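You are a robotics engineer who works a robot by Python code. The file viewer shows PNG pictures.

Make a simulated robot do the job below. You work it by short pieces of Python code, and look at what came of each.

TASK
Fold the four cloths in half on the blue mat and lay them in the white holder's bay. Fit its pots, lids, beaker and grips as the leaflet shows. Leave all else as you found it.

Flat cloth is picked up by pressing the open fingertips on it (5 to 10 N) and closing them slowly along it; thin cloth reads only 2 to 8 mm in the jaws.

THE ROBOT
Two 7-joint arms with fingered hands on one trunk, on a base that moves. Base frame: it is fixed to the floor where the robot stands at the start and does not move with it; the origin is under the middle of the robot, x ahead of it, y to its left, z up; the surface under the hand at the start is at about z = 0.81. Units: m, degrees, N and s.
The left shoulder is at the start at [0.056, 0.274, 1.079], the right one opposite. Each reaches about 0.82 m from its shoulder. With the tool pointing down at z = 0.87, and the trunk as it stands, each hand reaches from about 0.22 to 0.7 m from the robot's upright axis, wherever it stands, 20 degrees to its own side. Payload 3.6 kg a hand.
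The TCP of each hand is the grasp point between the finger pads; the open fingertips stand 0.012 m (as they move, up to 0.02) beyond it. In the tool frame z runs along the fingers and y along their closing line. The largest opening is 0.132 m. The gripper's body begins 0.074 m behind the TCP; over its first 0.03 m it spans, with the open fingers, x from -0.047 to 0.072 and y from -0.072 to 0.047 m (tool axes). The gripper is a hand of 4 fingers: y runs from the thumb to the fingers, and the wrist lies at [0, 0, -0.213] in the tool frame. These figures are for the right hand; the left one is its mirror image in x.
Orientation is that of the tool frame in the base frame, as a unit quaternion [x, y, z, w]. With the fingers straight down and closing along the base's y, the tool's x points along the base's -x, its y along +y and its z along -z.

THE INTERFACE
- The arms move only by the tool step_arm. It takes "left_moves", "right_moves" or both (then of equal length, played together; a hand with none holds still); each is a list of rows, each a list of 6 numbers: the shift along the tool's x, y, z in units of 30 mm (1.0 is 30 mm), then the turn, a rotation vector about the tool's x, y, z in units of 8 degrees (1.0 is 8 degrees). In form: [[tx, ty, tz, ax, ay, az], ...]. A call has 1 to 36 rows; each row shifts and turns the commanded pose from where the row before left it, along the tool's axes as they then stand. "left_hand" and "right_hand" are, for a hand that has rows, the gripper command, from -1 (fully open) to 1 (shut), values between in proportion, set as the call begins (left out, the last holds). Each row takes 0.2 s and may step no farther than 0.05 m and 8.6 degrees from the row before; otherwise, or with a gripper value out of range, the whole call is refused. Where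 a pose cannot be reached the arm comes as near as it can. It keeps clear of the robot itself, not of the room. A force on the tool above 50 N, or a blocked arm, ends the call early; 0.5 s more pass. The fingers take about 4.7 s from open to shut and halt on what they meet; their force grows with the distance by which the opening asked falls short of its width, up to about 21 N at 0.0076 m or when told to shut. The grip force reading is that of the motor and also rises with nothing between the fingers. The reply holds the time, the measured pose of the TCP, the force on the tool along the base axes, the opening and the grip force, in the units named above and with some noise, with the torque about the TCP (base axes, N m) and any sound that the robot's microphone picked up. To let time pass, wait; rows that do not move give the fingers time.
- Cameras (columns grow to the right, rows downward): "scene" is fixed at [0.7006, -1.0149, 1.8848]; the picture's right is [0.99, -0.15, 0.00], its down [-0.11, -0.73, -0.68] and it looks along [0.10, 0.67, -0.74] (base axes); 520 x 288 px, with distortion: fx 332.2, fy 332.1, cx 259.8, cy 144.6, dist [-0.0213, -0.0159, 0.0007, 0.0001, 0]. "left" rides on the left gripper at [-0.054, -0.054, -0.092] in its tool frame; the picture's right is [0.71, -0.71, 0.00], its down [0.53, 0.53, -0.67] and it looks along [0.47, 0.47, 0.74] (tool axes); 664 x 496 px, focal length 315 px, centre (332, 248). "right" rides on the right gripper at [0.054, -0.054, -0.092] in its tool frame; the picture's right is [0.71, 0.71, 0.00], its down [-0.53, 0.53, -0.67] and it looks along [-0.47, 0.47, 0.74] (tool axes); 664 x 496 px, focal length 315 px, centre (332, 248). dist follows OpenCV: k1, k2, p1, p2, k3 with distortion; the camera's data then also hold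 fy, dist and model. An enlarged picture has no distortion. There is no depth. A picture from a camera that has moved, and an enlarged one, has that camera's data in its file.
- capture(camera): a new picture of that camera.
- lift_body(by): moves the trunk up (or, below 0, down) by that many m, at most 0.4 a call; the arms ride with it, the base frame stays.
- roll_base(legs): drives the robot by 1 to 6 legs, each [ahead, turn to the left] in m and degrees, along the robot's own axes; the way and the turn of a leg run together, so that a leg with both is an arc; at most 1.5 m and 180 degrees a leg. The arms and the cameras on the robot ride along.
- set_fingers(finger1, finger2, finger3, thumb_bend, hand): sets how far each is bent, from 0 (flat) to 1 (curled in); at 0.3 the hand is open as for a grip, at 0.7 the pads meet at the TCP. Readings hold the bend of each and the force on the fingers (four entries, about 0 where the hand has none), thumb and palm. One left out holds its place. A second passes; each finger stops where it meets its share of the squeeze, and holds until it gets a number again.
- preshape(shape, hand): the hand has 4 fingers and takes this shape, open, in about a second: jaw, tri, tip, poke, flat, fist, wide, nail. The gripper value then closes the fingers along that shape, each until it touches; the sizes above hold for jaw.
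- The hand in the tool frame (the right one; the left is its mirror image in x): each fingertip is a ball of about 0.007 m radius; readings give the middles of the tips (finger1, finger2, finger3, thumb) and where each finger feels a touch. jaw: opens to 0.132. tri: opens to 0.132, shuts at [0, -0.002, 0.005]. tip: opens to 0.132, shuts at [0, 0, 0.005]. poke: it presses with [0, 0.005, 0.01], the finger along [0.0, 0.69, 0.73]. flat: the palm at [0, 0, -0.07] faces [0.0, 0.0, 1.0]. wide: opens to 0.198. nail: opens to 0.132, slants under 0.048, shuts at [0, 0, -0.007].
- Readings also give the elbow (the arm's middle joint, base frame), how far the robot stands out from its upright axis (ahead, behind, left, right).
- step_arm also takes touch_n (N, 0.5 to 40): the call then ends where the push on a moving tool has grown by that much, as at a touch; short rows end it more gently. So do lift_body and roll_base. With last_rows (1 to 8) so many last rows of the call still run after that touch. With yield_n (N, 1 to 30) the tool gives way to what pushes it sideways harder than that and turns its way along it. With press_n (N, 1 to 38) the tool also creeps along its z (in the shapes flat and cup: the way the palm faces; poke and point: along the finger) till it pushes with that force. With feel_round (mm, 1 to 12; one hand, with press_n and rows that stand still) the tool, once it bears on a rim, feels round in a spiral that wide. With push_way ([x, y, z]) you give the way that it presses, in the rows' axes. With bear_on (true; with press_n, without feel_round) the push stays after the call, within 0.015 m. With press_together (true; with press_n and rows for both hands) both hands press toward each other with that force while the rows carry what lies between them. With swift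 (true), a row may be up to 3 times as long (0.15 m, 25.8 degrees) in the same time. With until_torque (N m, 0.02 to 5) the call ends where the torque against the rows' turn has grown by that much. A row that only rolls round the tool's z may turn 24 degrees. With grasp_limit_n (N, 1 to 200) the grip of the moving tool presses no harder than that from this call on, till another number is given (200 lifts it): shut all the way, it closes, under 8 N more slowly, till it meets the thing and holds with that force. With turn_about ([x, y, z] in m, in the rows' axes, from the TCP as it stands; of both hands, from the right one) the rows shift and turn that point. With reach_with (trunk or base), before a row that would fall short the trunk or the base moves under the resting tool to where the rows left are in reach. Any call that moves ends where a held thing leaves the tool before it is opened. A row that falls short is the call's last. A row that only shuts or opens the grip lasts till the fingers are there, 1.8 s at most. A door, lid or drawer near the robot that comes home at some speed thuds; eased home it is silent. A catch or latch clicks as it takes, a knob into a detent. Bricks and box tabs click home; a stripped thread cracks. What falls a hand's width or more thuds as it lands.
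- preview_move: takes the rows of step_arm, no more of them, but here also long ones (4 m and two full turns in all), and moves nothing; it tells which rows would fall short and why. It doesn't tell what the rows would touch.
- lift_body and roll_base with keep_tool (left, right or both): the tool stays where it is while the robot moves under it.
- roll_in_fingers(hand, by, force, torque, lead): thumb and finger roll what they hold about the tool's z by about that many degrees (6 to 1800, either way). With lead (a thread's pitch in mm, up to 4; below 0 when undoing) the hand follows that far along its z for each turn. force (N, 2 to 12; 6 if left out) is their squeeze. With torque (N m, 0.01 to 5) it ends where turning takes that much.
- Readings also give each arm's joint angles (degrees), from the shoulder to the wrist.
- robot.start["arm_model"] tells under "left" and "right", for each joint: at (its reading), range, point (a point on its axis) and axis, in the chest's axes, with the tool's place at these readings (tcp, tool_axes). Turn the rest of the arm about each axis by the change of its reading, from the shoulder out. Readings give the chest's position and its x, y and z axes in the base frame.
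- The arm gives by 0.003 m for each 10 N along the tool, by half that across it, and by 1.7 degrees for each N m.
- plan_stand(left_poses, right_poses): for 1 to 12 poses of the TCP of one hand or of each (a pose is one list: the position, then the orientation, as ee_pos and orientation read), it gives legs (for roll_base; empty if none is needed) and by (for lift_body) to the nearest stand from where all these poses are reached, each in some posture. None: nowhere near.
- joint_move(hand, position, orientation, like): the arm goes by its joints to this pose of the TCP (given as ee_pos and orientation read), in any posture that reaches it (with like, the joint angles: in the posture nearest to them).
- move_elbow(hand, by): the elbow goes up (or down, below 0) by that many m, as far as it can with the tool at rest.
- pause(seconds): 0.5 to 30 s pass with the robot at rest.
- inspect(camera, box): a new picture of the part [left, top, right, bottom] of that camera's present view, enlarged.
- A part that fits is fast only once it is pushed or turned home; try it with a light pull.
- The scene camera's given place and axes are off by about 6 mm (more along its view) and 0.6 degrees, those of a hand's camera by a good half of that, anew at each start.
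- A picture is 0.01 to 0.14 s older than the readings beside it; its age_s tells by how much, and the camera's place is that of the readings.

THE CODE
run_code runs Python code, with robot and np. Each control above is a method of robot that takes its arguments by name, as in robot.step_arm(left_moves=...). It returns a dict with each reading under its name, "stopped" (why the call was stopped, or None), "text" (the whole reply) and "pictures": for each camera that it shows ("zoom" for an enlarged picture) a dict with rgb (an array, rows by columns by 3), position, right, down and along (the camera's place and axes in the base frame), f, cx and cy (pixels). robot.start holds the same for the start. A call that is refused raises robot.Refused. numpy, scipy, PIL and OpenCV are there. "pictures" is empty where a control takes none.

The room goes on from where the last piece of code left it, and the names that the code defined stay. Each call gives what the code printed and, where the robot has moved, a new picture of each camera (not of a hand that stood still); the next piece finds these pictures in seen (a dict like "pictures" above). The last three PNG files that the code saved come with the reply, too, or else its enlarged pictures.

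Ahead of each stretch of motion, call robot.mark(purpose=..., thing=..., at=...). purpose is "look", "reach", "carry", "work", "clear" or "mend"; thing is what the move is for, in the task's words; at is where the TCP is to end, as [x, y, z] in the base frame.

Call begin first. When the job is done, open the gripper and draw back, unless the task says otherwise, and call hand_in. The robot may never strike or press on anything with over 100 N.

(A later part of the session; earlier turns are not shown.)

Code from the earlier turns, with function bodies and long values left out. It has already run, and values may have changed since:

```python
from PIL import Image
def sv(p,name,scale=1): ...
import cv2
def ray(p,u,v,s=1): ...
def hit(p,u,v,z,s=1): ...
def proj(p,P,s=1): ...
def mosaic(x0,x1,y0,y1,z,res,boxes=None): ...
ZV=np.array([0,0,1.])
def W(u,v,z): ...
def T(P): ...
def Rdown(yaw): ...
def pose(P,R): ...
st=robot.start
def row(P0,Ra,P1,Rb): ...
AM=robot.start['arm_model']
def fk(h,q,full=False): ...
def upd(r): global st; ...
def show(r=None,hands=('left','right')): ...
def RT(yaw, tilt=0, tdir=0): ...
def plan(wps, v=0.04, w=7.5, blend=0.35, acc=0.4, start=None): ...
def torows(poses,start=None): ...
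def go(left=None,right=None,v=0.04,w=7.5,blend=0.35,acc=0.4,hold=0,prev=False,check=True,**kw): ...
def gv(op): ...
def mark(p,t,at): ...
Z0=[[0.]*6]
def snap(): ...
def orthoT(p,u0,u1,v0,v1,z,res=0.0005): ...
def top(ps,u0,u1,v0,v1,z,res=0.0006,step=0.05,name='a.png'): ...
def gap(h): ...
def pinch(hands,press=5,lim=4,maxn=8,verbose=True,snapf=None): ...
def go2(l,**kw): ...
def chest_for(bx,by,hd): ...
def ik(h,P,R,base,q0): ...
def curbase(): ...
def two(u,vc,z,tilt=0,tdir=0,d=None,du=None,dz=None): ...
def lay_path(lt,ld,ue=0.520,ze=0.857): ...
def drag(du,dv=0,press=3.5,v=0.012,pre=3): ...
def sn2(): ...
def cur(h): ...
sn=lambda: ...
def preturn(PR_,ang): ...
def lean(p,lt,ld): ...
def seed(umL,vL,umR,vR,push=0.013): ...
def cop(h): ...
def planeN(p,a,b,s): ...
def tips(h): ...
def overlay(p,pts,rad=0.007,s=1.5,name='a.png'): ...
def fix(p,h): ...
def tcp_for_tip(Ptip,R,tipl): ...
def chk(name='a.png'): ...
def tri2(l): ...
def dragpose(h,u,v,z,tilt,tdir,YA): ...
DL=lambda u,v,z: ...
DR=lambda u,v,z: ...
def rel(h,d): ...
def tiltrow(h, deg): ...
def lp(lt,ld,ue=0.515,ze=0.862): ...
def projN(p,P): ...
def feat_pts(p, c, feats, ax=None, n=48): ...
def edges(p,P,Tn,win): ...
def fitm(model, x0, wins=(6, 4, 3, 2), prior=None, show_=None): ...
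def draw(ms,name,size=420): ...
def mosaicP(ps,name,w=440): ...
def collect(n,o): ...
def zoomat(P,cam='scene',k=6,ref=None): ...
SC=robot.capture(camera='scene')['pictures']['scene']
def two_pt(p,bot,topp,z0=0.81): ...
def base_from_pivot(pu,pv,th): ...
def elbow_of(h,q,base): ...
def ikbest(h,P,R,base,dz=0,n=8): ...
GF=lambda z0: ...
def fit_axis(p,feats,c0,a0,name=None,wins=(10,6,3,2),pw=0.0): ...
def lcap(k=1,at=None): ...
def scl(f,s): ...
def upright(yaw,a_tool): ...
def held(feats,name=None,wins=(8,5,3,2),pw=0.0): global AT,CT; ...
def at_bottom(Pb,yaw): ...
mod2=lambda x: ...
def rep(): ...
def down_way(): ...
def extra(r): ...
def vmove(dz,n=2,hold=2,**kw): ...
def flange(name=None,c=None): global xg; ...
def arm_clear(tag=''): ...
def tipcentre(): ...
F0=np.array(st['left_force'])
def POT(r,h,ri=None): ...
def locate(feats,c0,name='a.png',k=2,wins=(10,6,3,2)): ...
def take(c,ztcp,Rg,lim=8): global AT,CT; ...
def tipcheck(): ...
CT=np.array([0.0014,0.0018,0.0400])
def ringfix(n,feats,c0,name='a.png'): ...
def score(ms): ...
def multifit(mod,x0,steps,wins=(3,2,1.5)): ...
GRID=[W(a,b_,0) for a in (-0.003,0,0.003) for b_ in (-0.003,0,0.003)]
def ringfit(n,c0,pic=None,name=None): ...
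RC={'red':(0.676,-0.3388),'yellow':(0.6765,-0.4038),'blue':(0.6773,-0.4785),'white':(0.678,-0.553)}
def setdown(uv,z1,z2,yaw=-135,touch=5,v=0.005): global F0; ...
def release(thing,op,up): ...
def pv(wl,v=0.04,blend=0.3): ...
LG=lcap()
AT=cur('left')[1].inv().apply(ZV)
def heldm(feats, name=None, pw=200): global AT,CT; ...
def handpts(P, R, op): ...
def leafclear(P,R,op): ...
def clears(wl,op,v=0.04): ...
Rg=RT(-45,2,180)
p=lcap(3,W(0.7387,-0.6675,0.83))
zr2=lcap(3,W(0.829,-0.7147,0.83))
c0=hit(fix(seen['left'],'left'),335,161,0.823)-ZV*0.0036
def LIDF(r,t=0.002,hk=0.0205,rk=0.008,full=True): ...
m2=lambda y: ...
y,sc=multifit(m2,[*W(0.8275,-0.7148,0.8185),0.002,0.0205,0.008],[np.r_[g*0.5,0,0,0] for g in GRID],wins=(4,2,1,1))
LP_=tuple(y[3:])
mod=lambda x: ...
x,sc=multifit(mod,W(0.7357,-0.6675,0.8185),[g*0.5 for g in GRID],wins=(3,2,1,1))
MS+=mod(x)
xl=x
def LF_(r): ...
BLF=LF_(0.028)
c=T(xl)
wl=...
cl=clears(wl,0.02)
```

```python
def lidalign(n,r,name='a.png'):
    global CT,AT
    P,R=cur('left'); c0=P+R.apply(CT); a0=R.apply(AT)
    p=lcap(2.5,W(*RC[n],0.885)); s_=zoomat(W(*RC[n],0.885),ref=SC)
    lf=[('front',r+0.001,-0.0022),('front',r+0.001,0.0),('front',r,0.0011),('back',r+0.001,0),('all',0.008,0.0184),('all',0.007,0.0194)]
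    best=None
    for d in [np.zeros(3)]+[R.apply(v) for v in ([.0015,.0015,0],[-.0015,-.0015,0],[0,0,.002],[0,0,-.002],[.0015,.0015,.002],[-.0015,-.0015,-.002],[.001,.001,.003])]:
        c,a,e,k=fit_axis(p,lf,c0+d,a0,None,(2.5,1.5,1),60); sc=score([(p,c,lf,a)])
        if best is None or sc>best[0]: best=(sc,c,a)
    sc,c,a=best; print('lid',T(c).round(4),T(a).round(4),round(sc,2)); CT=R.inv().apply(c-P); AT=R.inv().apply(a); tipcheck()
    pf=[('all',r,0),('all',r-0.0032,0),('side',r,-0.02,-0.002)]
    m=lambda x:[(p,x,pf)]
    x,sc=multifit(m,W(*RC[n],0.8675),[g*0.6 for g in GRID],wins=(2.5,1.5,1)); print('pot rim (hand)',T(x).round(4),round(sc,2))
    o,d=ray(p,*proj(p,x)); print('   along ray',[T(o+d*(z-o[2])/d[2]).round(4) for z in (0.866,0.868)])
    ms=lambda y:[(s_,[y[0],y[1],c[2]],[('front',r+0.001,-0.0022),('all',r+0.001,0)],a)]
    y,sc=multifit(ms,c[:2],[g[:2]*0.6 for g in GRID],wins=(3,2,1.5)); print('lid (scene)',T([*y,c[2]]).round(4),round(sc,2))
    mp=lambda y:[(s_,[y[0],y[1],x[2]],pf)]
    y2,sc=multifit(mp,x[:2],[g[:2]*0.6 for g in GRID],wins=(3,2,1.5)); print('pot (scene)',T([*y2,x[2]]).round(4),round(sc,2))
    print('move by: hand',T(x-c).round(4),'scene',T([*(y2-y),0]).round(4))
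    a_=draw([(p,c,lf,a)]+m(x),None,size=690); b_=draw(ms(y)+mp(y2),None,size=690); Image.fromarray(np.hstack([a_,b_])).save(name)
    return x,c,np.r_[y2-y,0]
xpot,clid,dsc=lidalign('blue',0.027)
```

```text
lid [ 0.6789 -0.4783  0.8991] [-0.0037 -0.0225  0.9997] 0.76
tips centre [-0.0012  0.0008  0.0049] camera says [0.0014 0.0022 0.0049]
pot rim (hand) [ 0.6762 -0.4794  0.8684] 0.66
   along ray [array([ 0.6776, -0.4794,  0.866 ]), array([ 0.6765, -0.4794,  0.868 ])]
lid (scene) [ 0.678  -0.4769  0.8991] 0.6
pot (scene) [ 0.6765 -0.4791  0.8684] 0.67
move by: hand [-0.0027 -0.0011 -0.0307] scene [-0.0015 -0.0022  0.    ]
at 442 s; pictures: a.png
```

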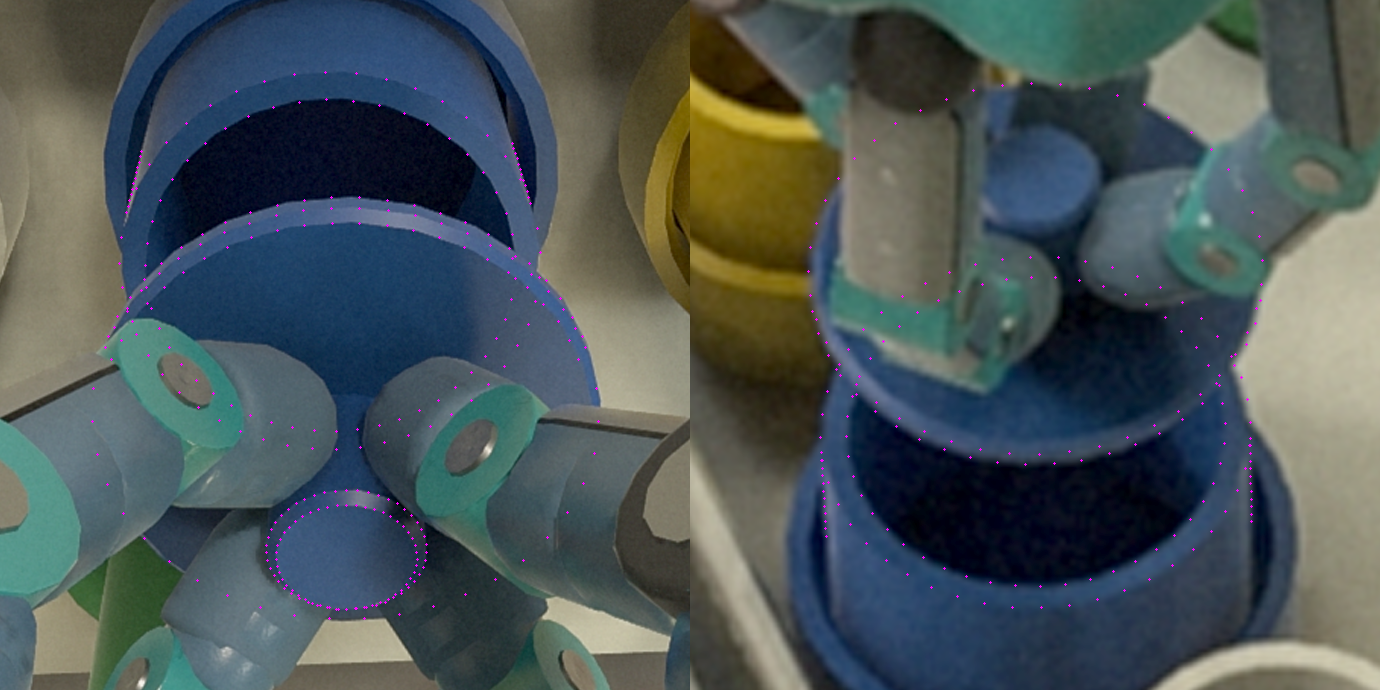

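```python
mark('carry','blue lid',at_bottom(W(0.6767,-0.4794,0.870),-135)[0])
r=setdown((0.6767,-0.4794),0.881,0.862,touch=4,v=0.002)
show(hands=('left',))
sv(zoomat(W(*RC['blue'],0.87),ref=SC),'b.png',2); sv(lcap(2.5,W(*RC['blue'],0.86)),'a.png',1.5)
```

```text
STOPPED stopped in row 10 (left hand): the force on the tool changed by as much as was asked; the commanded pose now lies on the row's line, as far along as the tool got
bottom [ 0.6773 -0.4799  0.8689] dF [-0.1  0.4  2. ] [9.1, 9.5, 7.7, 0.1, 9.6, 0.0] [[-0.0122, 0.0001, 0.0048], [0.0, 0.012, 0.0048], [0.0105, 0.0002, 0.0046], [0.0, -0.0103, 0.0047]] []
[]
t 445.8 stopped stopped in row 10 (left hand): the force on the tool changed by as much as was asked; the commanded pose now lies on the row's line, as far along as the tool got base [0.2211, -0.1216, -67.3] chest [0.2259, -0.1363, 1.0538]
  left T [ 0.6749 -0.4794  0.885 ] z [-0.011  0.011 -1.   ] y [ 0.706 -0.708 -0.016] F [0.2 0.  1.8] op 0.0118 gf 10.7 q [63.4, 103.9, -61.6, 118.2, -77.1, 80.1, -111.3]
at 446 s; pictures: scene, left, b.png, a.png
```

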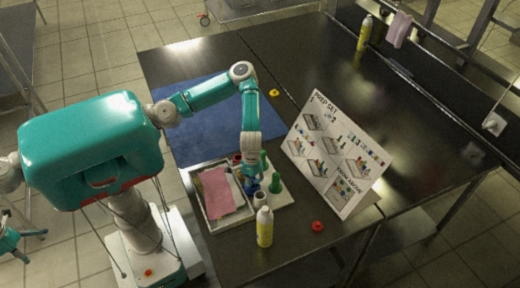

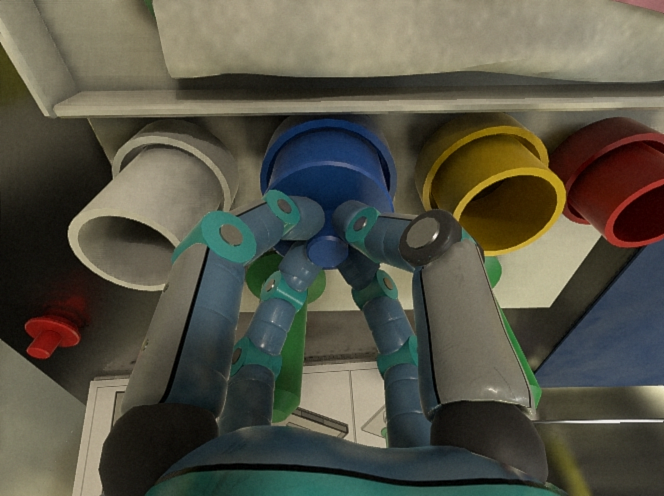

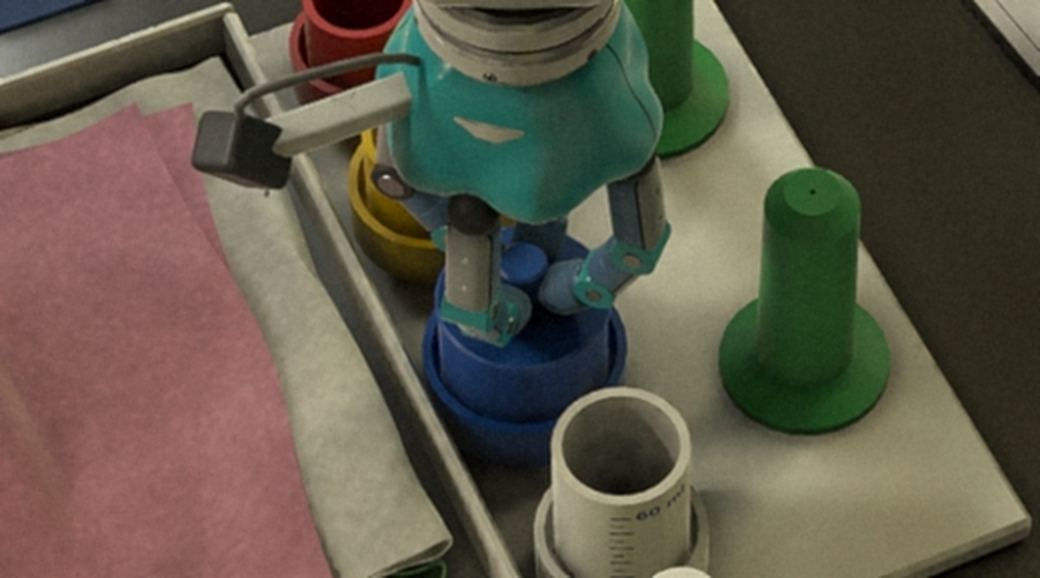

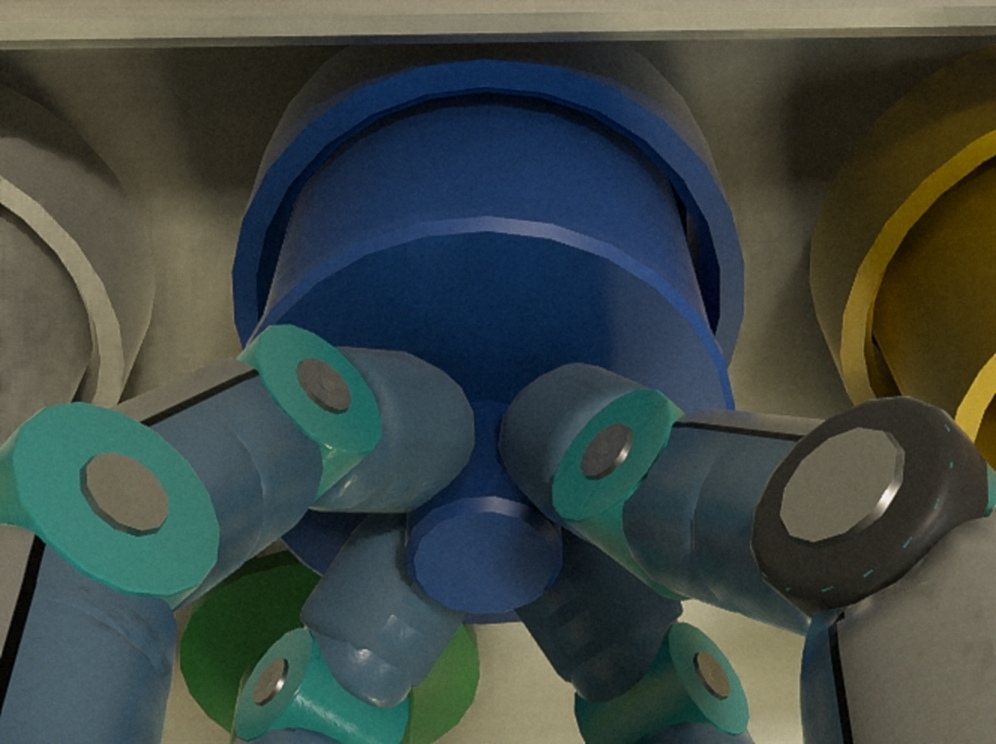

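```python
mark('work','blue lid',cur('left')[0]-ZV*0.002)
sA=zoomat(W(*RC['blue'],0.87),ref=SC,k=12)
r=upd(robot.step_arm(left_moves=Z0*8,press_n=25,push_way=down_way(),grasp_limit_n=16)); rep(); print(r['stopped'],extra(r),st['left_mean force'])
sB=zoomat(W(*RC['blue'],0.87),ref=SC,k=12)
Fz=st['left_force'][2]-F0[2]
r=vmove(Fz/1700+0.003,n=4); rep(); print(st['left_mean force'],F0,extra(r))
sC=zoomat(W(*RC['blue'],0.87),ref=SC,k=12)
Image.fromarray(np.hstack([cv2.resize(s['rgb'][40:288,150:370].astype(np.uint8),None,fx=2.1,fy=2.1,interpolation=cv2.INTER_CUBIC) for s in (sA,sB,sC)])).point(lambda v:255*(v/255)**0.7).save('b.png')
sv(lcap(2.5,W(*RC['blue'],0.86)),'a.png',1.5)
```

```text
bottom [ 0.6772 -0.4804  0.8669] dF [ 0.9  3.  24.2] [17.2, 17.9, 16.9, 0.1, 19.1, 0.0] [[-0.0127, 0.0, 0.0036], [0.0, 0.0123, 0.0045], [0.0096, -0.0005, 0.0036], [-0.0004, -0.01, 0.004]] []
None [] [0.43, 2.55, 19.56]
bottom [ 0.6777 -0.4801  0.8719] dF [ 0.1  0.1 -0.1] [15.0, 15.5, 13.9, 0.0, 15.4, 0.1] [[-0.0127, 0.0, 0.0036], [0.0, 0.0123, 0.0045], [0.0096, -0.0005, 0.0036], [-0.0004, -0.01, 0.004]] []
[0.38, -0.06, -0.24] [ 0.4 -0.3 -0.2] []
at 449 s; pictures: scene, left, b.png, a.png
```

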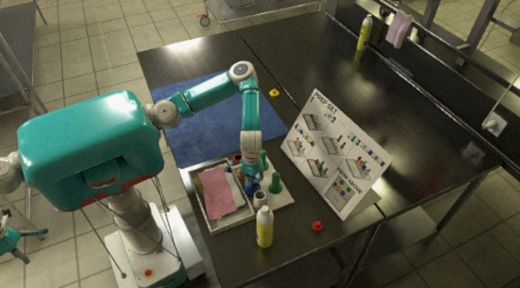

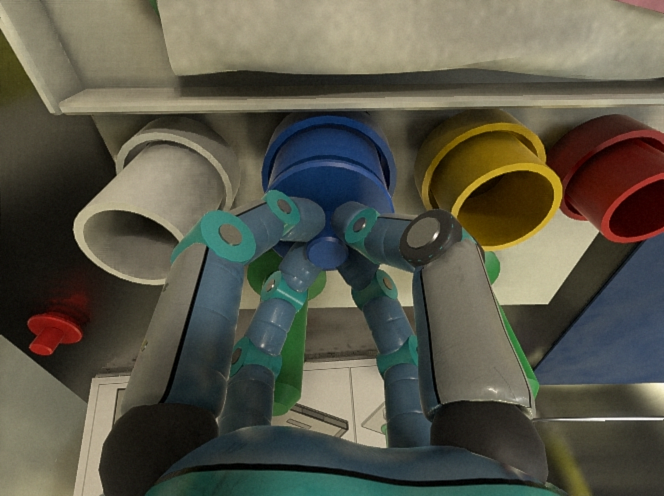

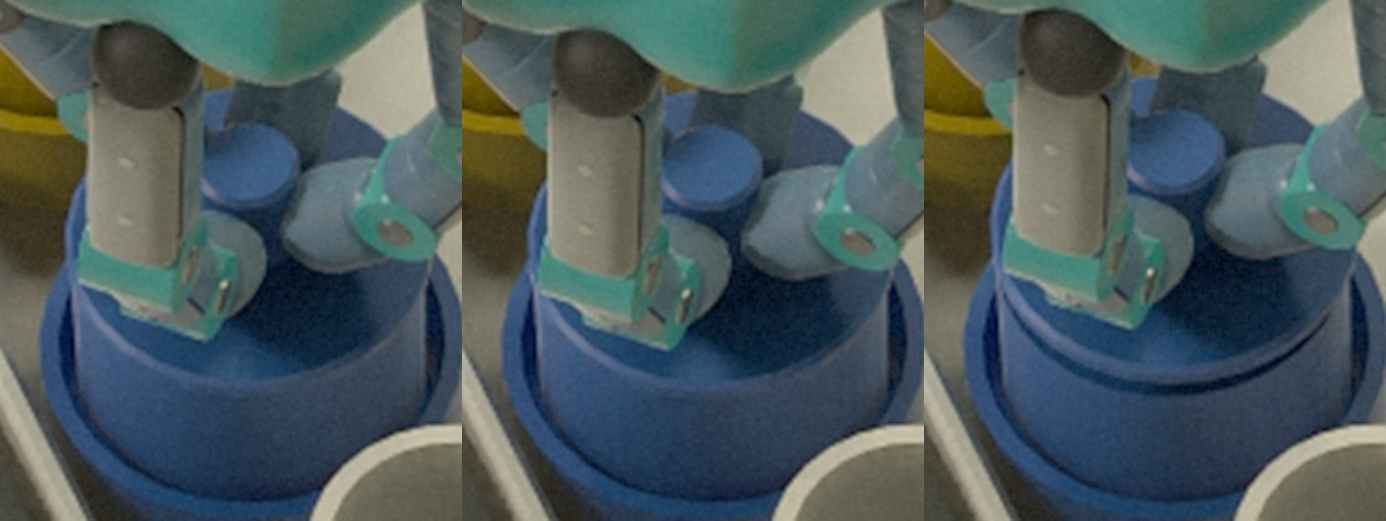

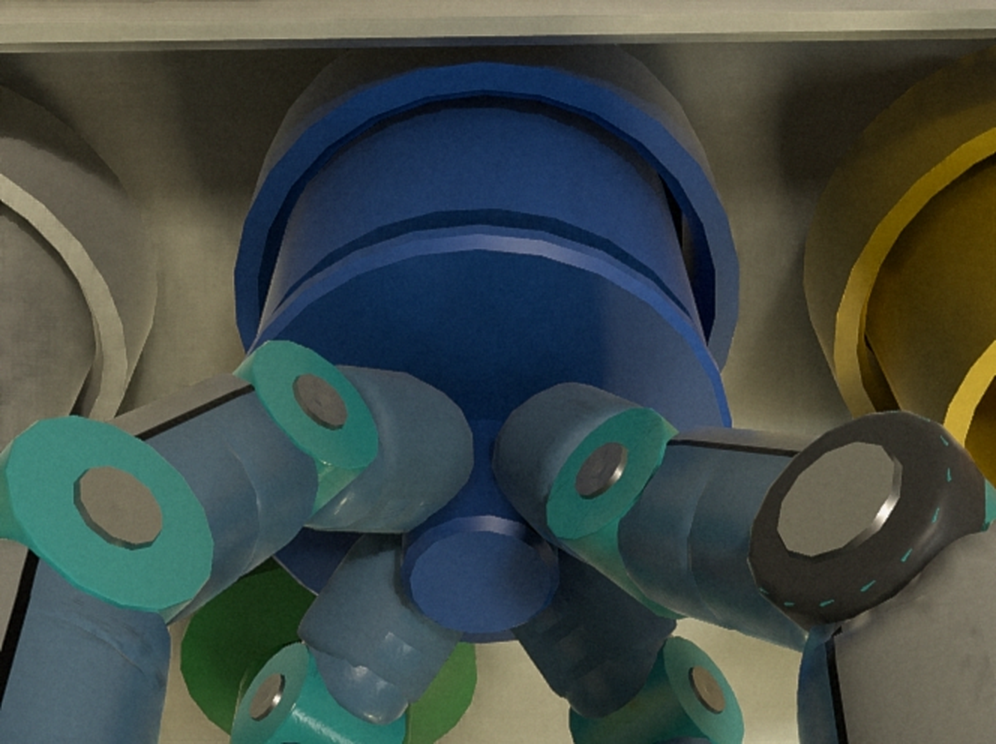

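```python
mark('work','blue lid',cur('left')[0]-ZV*0.005)
r=vmove(-0.014,n=3,hold=0,grasp_limit_n=200)
r=upd(robot.step_arm(left_moves=Z0*6,press_n=38,push_way=down_way())); rep(); print(r['stopped'],extra(r))
need=46-(st['left_force'][2]-F0[2])
r=vmove(-min(0.006,need/1750),n=2,hold=2); rep(); print(r['stopped'],extra(r))
sB=zoomat(W(*RC['blue'],0.87),ref=SC,k=12)
Fz=st['left_force'][2]-F0[2]
r=vmove(Fz/1750+0.002,n=5); rep(); print(st['left_mean force'],F0,extra(r))
sC=zoomat(W(*RC['blue'],0.87),ref=SC,k=12)
Image.fromarray(np.hstack([cv2.resize(s['rgb'][40:288,150:370].astype(np.uint8),None,fx=2.1,fy=2.1,interpolation=cv2.INTER_CUBIC) for s in (sA,sB,sC)])).point(lambda v:255*(v/255)**0.7).save('b.png')
sv(lcap(2.5,W(*RC['blue'],0.86)),'a.png',1.5)
```

```text
bottom [ 0.6766 -0.4808  0.8659] dF [ 1.7  3.6 36.2] [22.7, 23.4, 23.9, 0.1, 29.8, 0.0] [[-0.013, 0.0, 0.0029], [0.0, 0.0123, 0.0045], [0.0096, -0.0005, 0.0036], [-0.0004, -0.01, 0.004]] []
None []
bottom [ 0.6766 -0.4808  0.8656] dF [ 2.5  5.4 48.5] [23.5, 25.4, 26.4, 0.0, 37.5, 0.1] [[-0.0108, 0.0002, 0.0027], [0.0006, 0.012, 0.0029], [0.0094, 0.0005, 0.0031], [0.0004, -0.0101, 0.0031]] []
None []
bottom [ 0.6774 -0.4806  0.8722] dF [-0.2  0.4 -0.4] [19.8, 19.0, 19.0, 0.0, 19.4, 0.0] [[-0.012, 0.0005, 0.0039], [-0.0005, 0.0118, 0.0036], [0.0101, 0.0007, 0.004], [0.0012, -0.0104, 0.0038]] []
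[0.24, 0.04, -0.4] [ 0.4 -0.3 -0.2] []
at 454 s; pictures: scene, b.png, a.png
```

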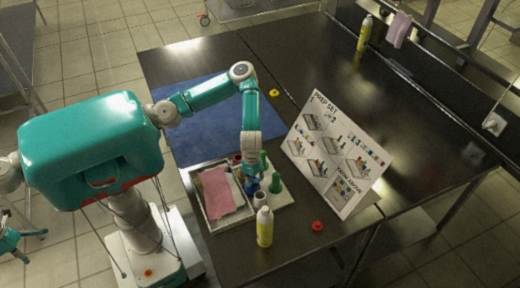

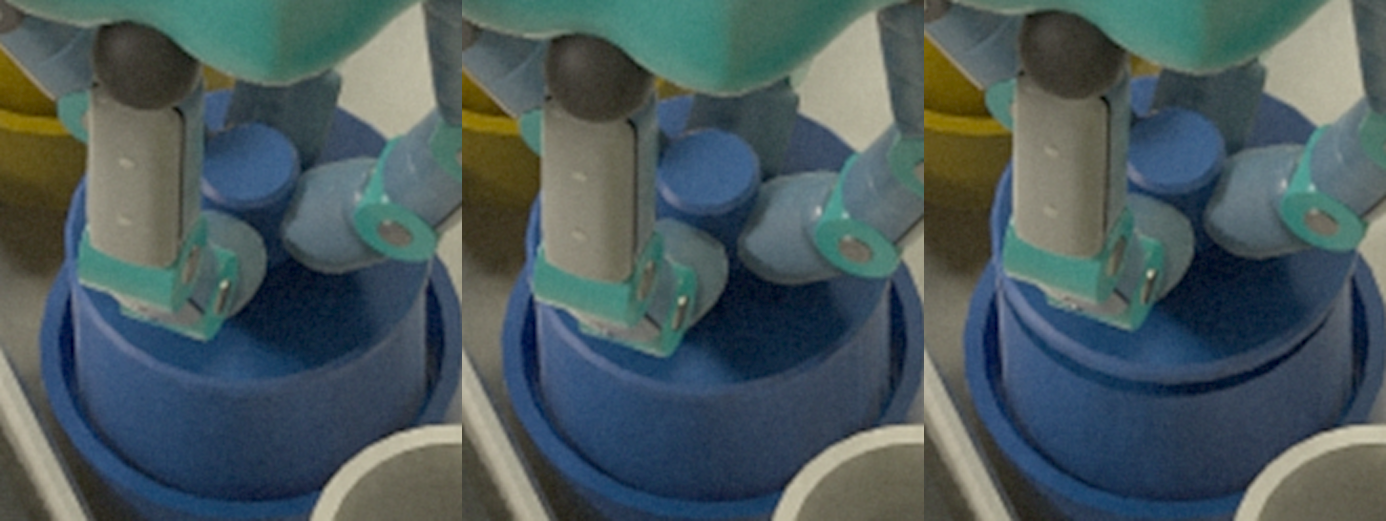

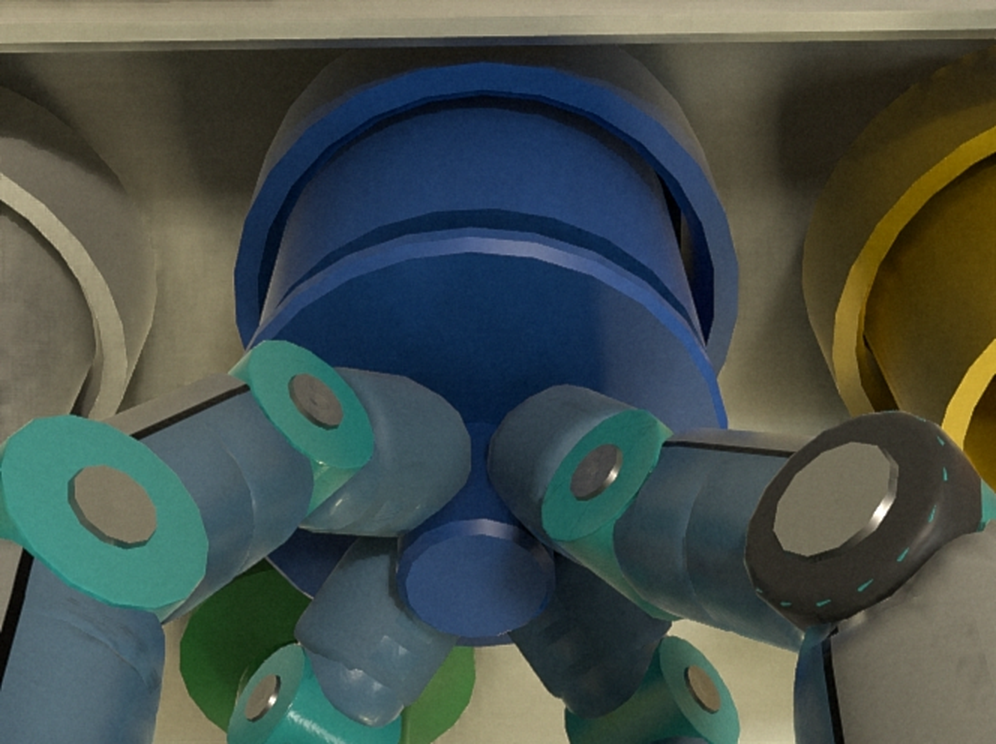

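```python
mark('carry','blue lid',cur('left')[0]-ZV*0.004)
r=vmove(-0.0055,n=2,hold=1); rep()
up=release('blue lid',0.036,0.06)
LK=lcap(2.5,W(*RC['blue'],0.86)); sv(LK,'a.png',1.5)
c0=hit(LG,527,357,0.8205,1.5); print(T(c0))
m2=lambda y:[(LG,y[:3],LF_(0.024))]
y,sc=multifit(m2,c0,[g*0.5 for g in GRID],wins=(3,2,1)); print('yellow lid',T(y).round(4),sc)
for tl in (0,2,4):
    Rg=RT(-45,tl,20)
    wl=[up,(W(0.76,-0.37,0.95),RT(-122)),(W(0.89,-0.22,0.935),RT(-95)),(W(1.0,-0.07,0.90),RT(-60,tl/2,10)),(W(1.011,0.022,0.875),Rg),(W(1.011,0.022,0.836),Rg)]
    print(tl,pv(wl),clears(wl,0.036))
```

```text
bottom [ 0.6772 -0.4805  0.8675] dF [-0.1  0.2  1.9] [20.0, 19.2, 19.3, 0.1, 19.7, 0.0] [[-0.012, 0.0005, 0.0039], [-0.0005, 0.0118, 0.0036], [0.0101, 0.0007, 0.004], [0.0012, -0.0104, 0.0038]] []
[1.0131 0.019  0.8205]
yellow lid [1.0134 0.0217 0.8204] 0.7027681940098242
0 (20, 'every row is in reach') [0.132 0.019 0.054]
2 (20, 'every row is in reach') [0.132 0.019 0.054]
4 (20, 'every row is in reach') [0.132 0.019 0.054]
at 456 s; pictures: scene, left, a.png
```

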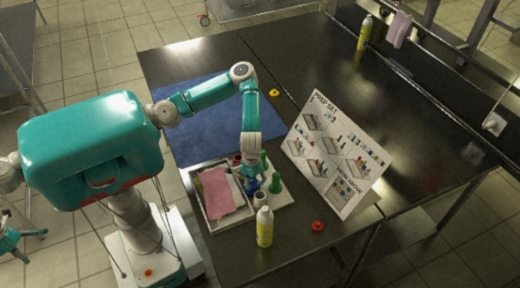

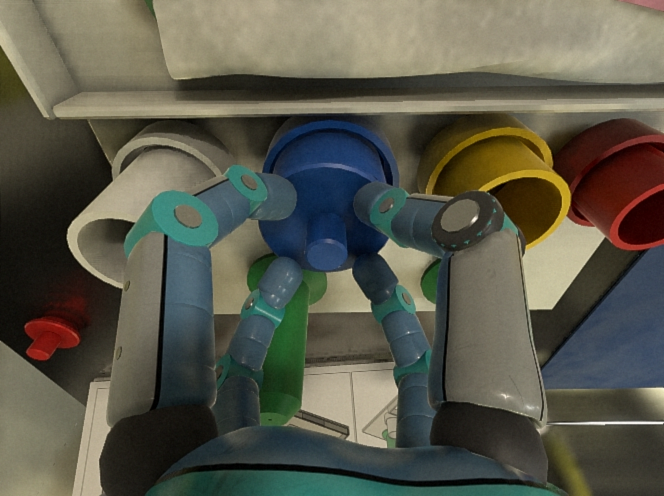

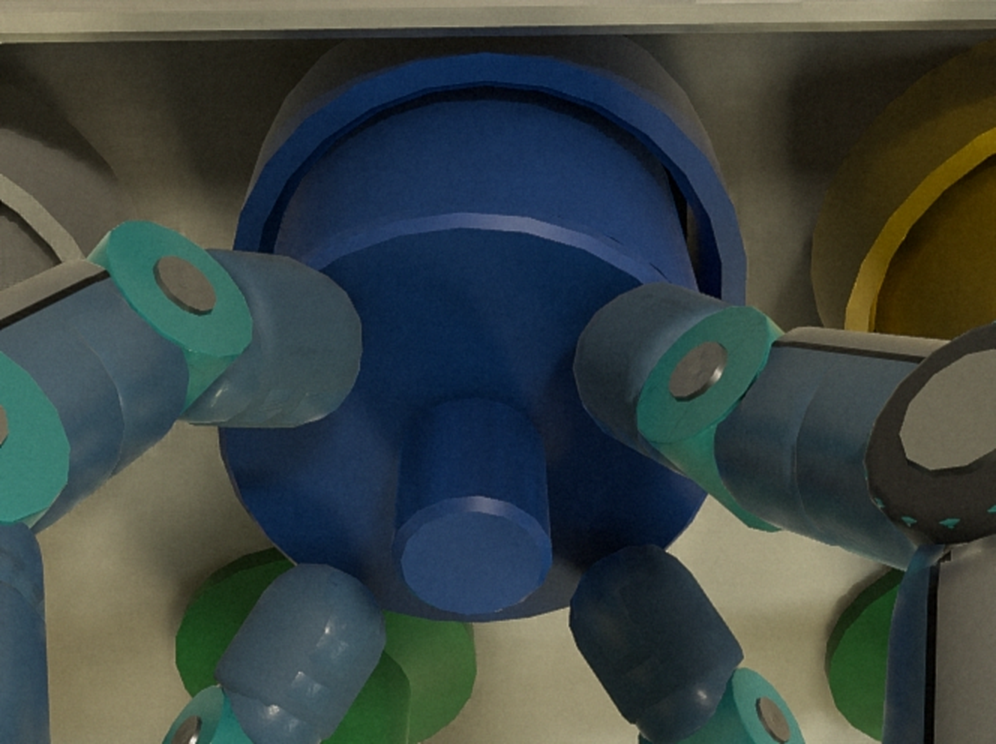

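```python
Rg=RT(-45,2,20)
wl=[up,(W(0.76,-0.37,0.95),RT(-122)),(W(0.89,-0.22,0.935),RT(-95)),(W(0.995,-0.07,0.905),RT(-60,1,10)),(W(1.013,0.0215,0.875),Rg)]
mark('reach','yellow lid',W(1.013,0.0215,0.836))
r=go(left=wl,v=0.04,w=8.2,blend=0.3,left_hand=gv(0.038)); show(hands=('left',))
YLF=LF_(0.024)
def locatelid(feats,c0,name='a.png'):
    p=lcap(3,c0+ZV*0.01); mod=lambda x:[(p,x[:3],feats)]
    x,sc=multifit(mod,c0,[g*0.8 for g in GRID],wins=(3,2,1,1)); print('lid at',T(x).round(4),round(sc,2)); draw(mod(x),name,size=600); return x
xl=locatelid(YLF,W(1.013,0.0215,0.8196))
```

```text
t 460.5 stopped None base [0.2211, -0.1216, -67.3] chest [0.2259, -0.1361, 1.0536]
  left T [1.0132 0.0214 0.8766] z [ 0.033  0.018 -0.999] y [0.705 0.709 0.036] F [ 0.  -0.2  0.2] op 0.0372 gf 0.1 q [93.7, 134.1, -145.2, 38.1, -42.2, 74.7, -143.4]
lid at [1.0135 0.0235 0.8196] 0.76
at 461 s; pictures: scene, left, a.png
```

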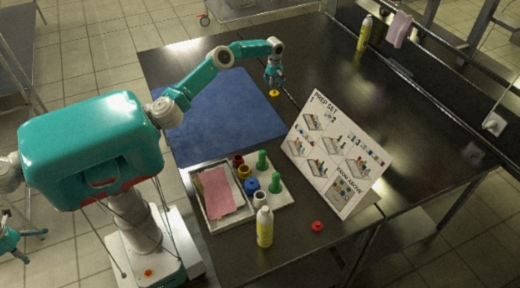

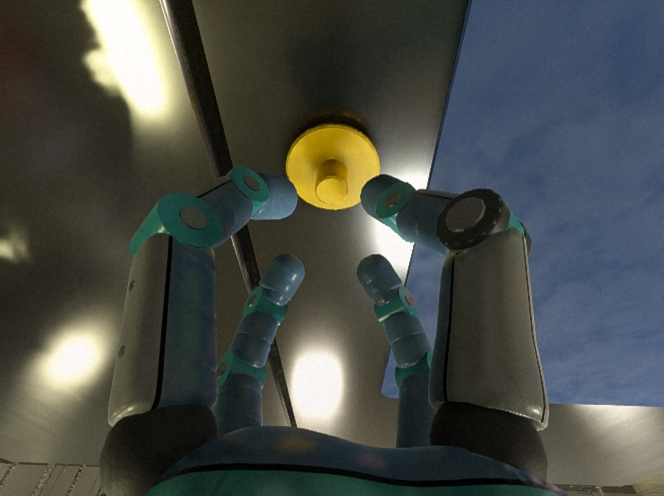

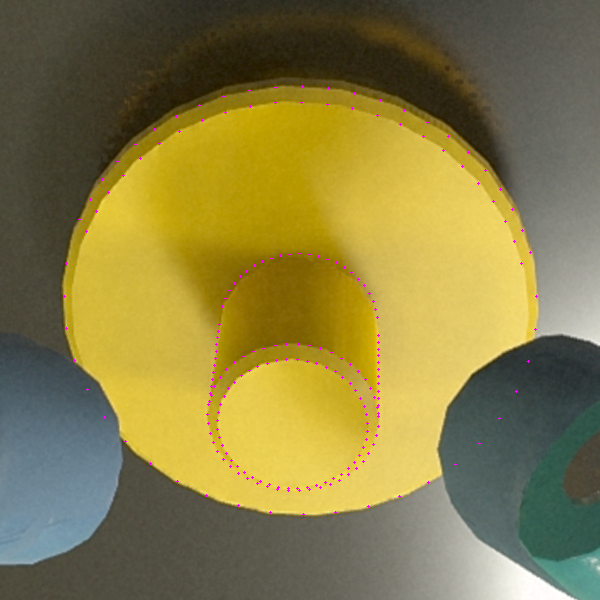

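```python
take(xl,0.836,Rg,lim=10); show(hands=('left',))
P,R=cur('left'); print(T(P)[:2]-T(xl)[:2]); CT=CT+np.array([0.0012,0.0012,0])
c=T(xl)
wl=[at_bottom(W(c[0],c[1]-0.003,0.865),-45),at_bottom(W(0.995,-0.08,0.90),-60),at_bottom(W(0.885,-0.225,0.935),-98),at_bottom(W(0.690,-0.39,0.942),-132),at_bottom(W(*RC['yellow'],0.899),-135)]
cl=clears(wl,0.02); print(pv(wl),cl)
assert 0.004<st['left_opening']<0.022 and cl[2]>0.02 and cl[1]>0.005
mark('carry','yellow lid',at_bottom(W(*RC['yellow'],0.870),-135)[0])
r=go(left=wl,v=0.04,w=8.2,acc=0.3,blend=0.3); show(hands=('left',))
xpot,clid,dsc=lidalign('yellow',0.023)
```

```text
opening 0.0153 6.4 [[-0.0143, 0.0004, 0.0047], [0.0002, 0.0137, 0.005], [0.0093, -0.0001, 0.0016], [0.0002, -0.0087, 0.0031]] [7.5, 8.1, 2.6, 0.0, 3.2, 0.0] [ 0.  -0.2  0.1]
t 463.3 stopped None base [0.2211, -0.1216, -67.3] chest [0.2261, -0.136, 1.0536]
  left T [1.0131 0.0231 0.8348] z [ 0.034  0.01  -0.999] y [0.706 0.707 0.031] F [ 0.  -0.2  0.1] op 0.0153 gf 6.4 q [109.2, 137.8, -147.6, 35.6, -55.7, 74.4, -141.6]
[-0.0004 -0.0004]
(18, 'every row is in reach') [0.213 0.035 0.071]
t 468.3 stopped None base [0.2211, -0.1216, -67.3] chest [0.2261, -0.1363, 1.0535]
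  left T [ 0.6735 -0.4022  0.9162] z [ 0.006 -0.038 -0.999] y [ 0.707 -0.706  0.031] F [ 0.2 -0.1 -0.2] op 0.0162 gf 6.7 q [76.9, 122.6, -74.4, 132.9, -73.2, 76.1, -114.6]
lid [ 0.6731 -0.4029  0.9032] [0.0147 0.007  0.9999] 0.43
tips centre [-0.0022  0.0025  0.0036] camera says [-0.0005  0.0001  0.0036]
pot rim (hand) [ 0.677  -0.4035  0.8672] 0.7
   along ray [array([ 0.6777, -0.4035,  0.866 ]), array([ 0.6765, -0.4035,  0.868 ])]
lid (scene) [ 0.6744 -0.4051  0.9032] 0.54
pot (scene) [ 0.6766 -0.4027  0.8672] 0.71
move by: hand [ 0.0039 -0.0006 -0.036 ] scene [0.0022 0.0024 0.    ]
at 468 s; pictures: scene, left, a.png
```

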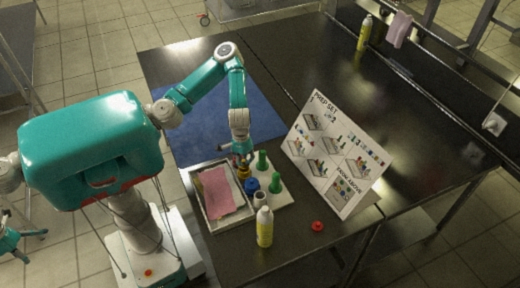

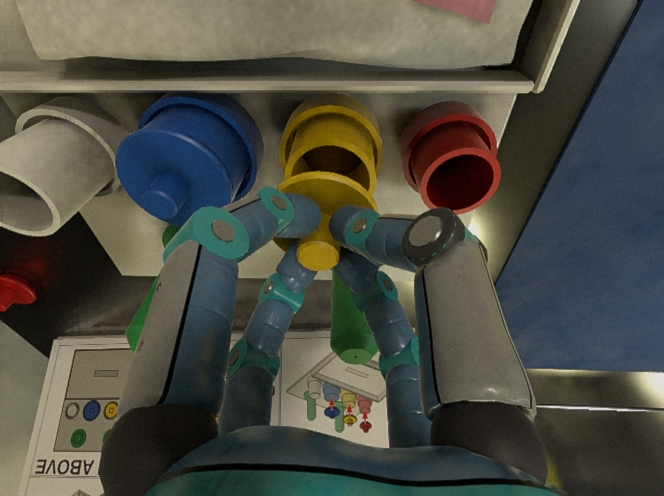

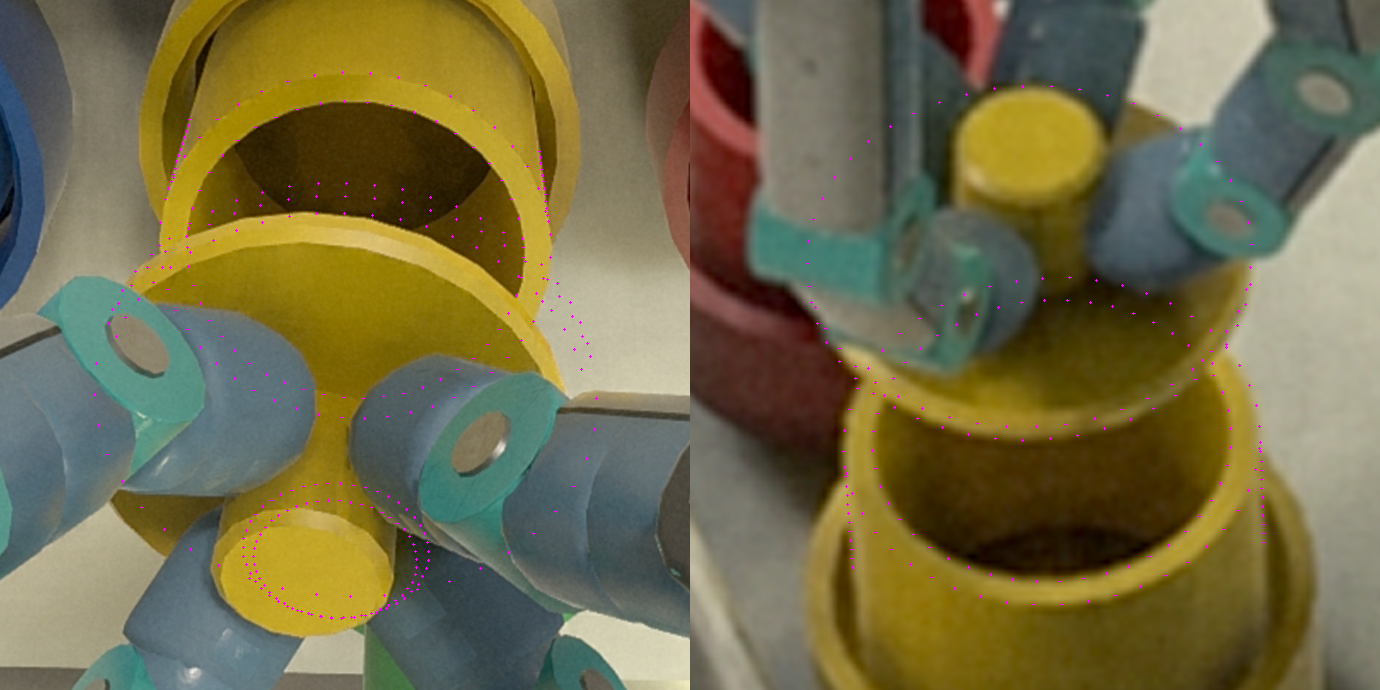

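```python
CT=np.array([-0.0003,0.0042,0.0145]); AT=cur('left')[1].inv().apply(ZV)
xpot,clid,dsc=lidalign('yellow',0.023); print(CT,AT,st['left_finger forces'])
```

```text
lid [ 0.6761 -0.4053  0.9027] [ 0.0261 -0.0254  0.9993] 0.8
tips centre [-0.0022  0.0025  0.0036] camera says [-0.0003  0.0043  0.0036]
pot rim (hand) [ 0.6769 -0.4035  0.8676] 0.75
   along ray [array([ 0.6778, -0.4036,  0.866 ]), array([ 0.6766, -0.4035,  0.868 ])]
lid (scene) [ 0.6743 -0.4053  0.9027] 0.51
pot (scene) [ 0.6765 -0.4029  0.8676] 0.69
move by: hand [ 0.0007  0.0019 -0.0351] scene [0.0022 0.0024 0.    ]
[-0.0001  0.0036  0.0136] [-0.0221  0.0673 -0.9975] [7.6, 8.9, 1.5, 0.0, 2.9, 0.0]
at 468 s; pictures: a.png
```

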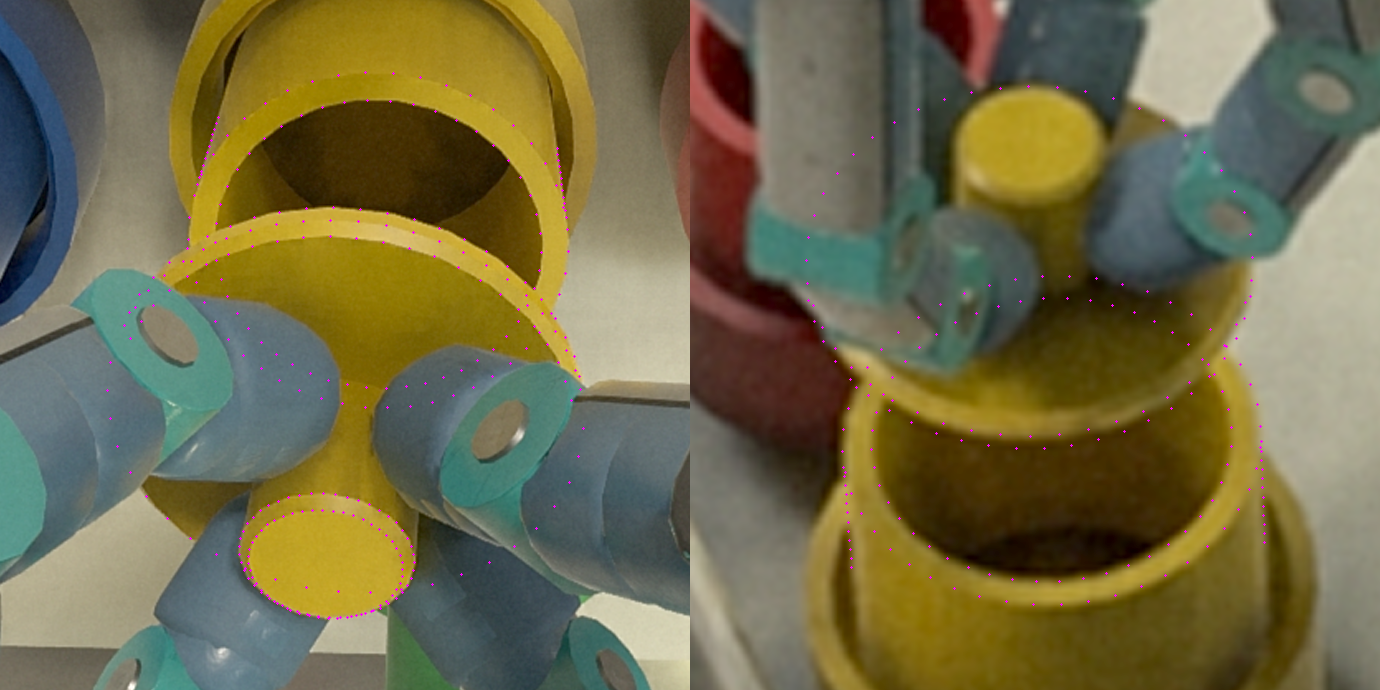

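```python
mark('carry','yellow lid',at_bottom(W(0.6775,-0.4034,0.869),-135)[0])
r=setdown((0.6775,-0.4034),0.881,0.860,touch=8,v=0.0025)
show(hands=('left',))
sv(zoomat(W(*RC['yellow'],0.87),ref=SC,k=9),'b.png',2); sv(lcap(2.5,W(*RC['yellow'],0.86)),'a.png',1.5)
```

```text
STOPPED stopped in row 8 (left hand): the force on the tool changed by as much as was asked; the commanded pose now lies on the row's line, as far along as the tool got
bottom [ 0.678  -0.4029  0.8691] dF [-0.1 -0.2  2.9] [10.2, 10.6, 3.0, 0.0, 5.7, 0.1] [[-0.0139, 0.0, 0.004], [0.0002, 0.0137, 0.005], [0.0098, 0.0006, 0.0022], [-0.0002, -0.009, 0.0017]] []
[]
t 471.6 stopped stopped in row 8 (left hand): the force on the tool changed by as much as was asked; the commanded pose now lies on the row's line, as far along as the tool got base [0.2211, -0.1216, -67.3] chest [0.2259, -0.1362, 1.0534]
  left T [ 0.675  -0.3994  0.8825] z [ 0.033 -0.062 -0.998] y [ 0.706 -0.705  0.067] F [ 0.1 -0.3  2.9] op 0.0155 gf 10.4 q [72.7, 122.4, -77.6, 135.8, -80.2, 68.9, -112.1]
at 472 s; pictures: scene, left, b.png, a.png
```

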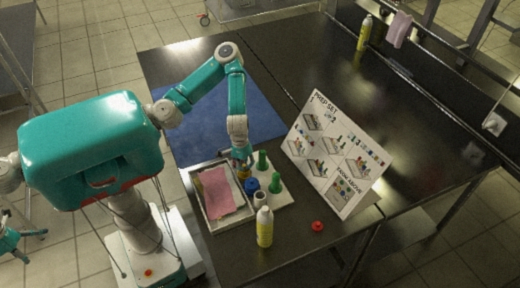

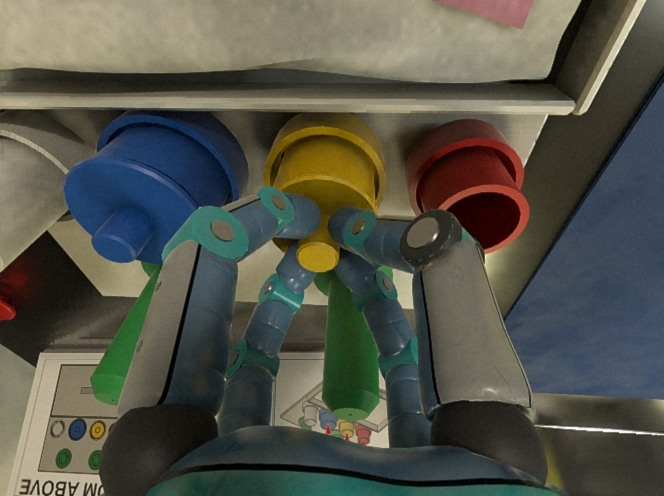

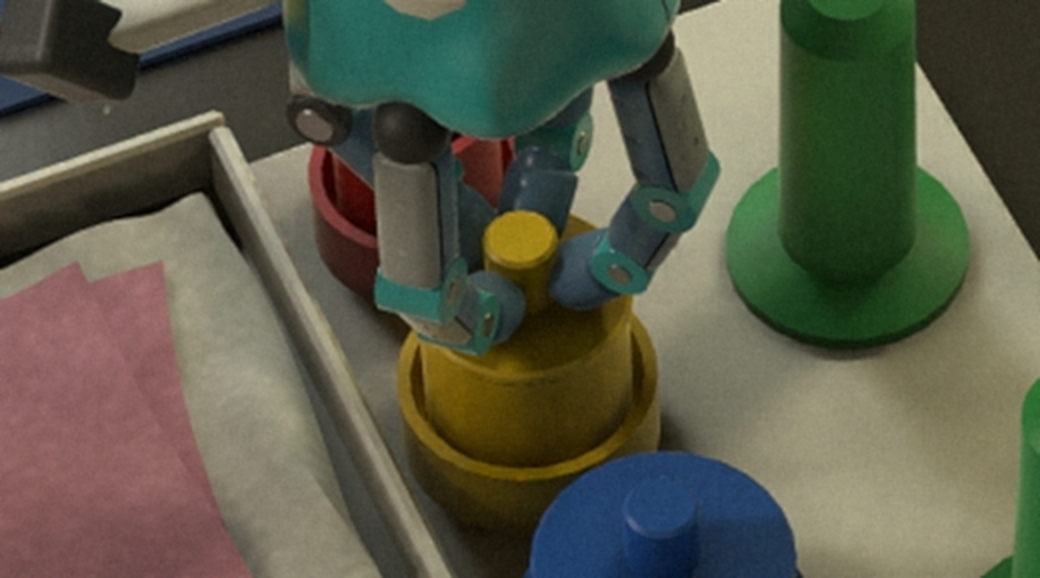

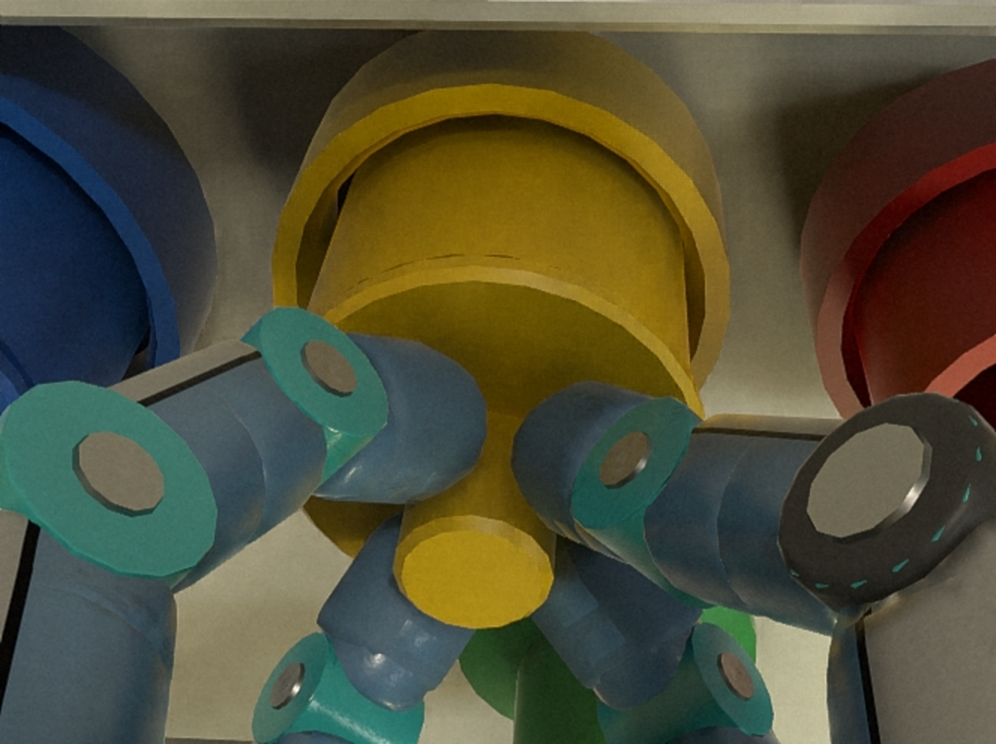

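```python
up=release('yellow lid',0.036,0.06)
c,A=chest_for(*curbase()); print(T(c+A@np.array(AM['left']['point'][1])))
for tl in (7,9,11):
    Rg=RT(-45,tl,-55)
    wl=[up,(W(0.76,-0.55,0.952),RT(-85,tl/2,-55)),(W(0.818,-0.69,0.915),Rg),(W(0.827,-0.7146,0.875),Rg),(W(0.827,-0.7146,0.836),Rg)]
    q,e,ea=ik('left',*wl[-1],curbase(),np.array([80,65,-75,35,-80,80,-60.]))
    print(tl,pv(wl),clears(wl,0.036),q.round(0),round(e,1))
```

```text
[ 0.4591 -0.1976  1.0775]
7 (17, 'left hand would fall short: row 16 (row 16: the arm is stretched; short by 0.01 m and 0.0 degrees; the last pose is in reach with the trunk moved by -0.05 m; with reach_with the robot looks for a place from which the rows are in reach)') [0.065 0.019 0.194] [ 82.  50. -80.  11. -80.  79. -74.] 1.9
9 (17, 'every row is in reach') [0.065 0.018 0.194] [ 80.  56. -77.  23. -83.  77. -68.] 0.0
11 (17, 'every row is in reach') [0.065 0.018 0.194] [ 79.  60. -77.  33. -84.  75. -63.] 0.0
at 473 s; pictures: scene, left
```

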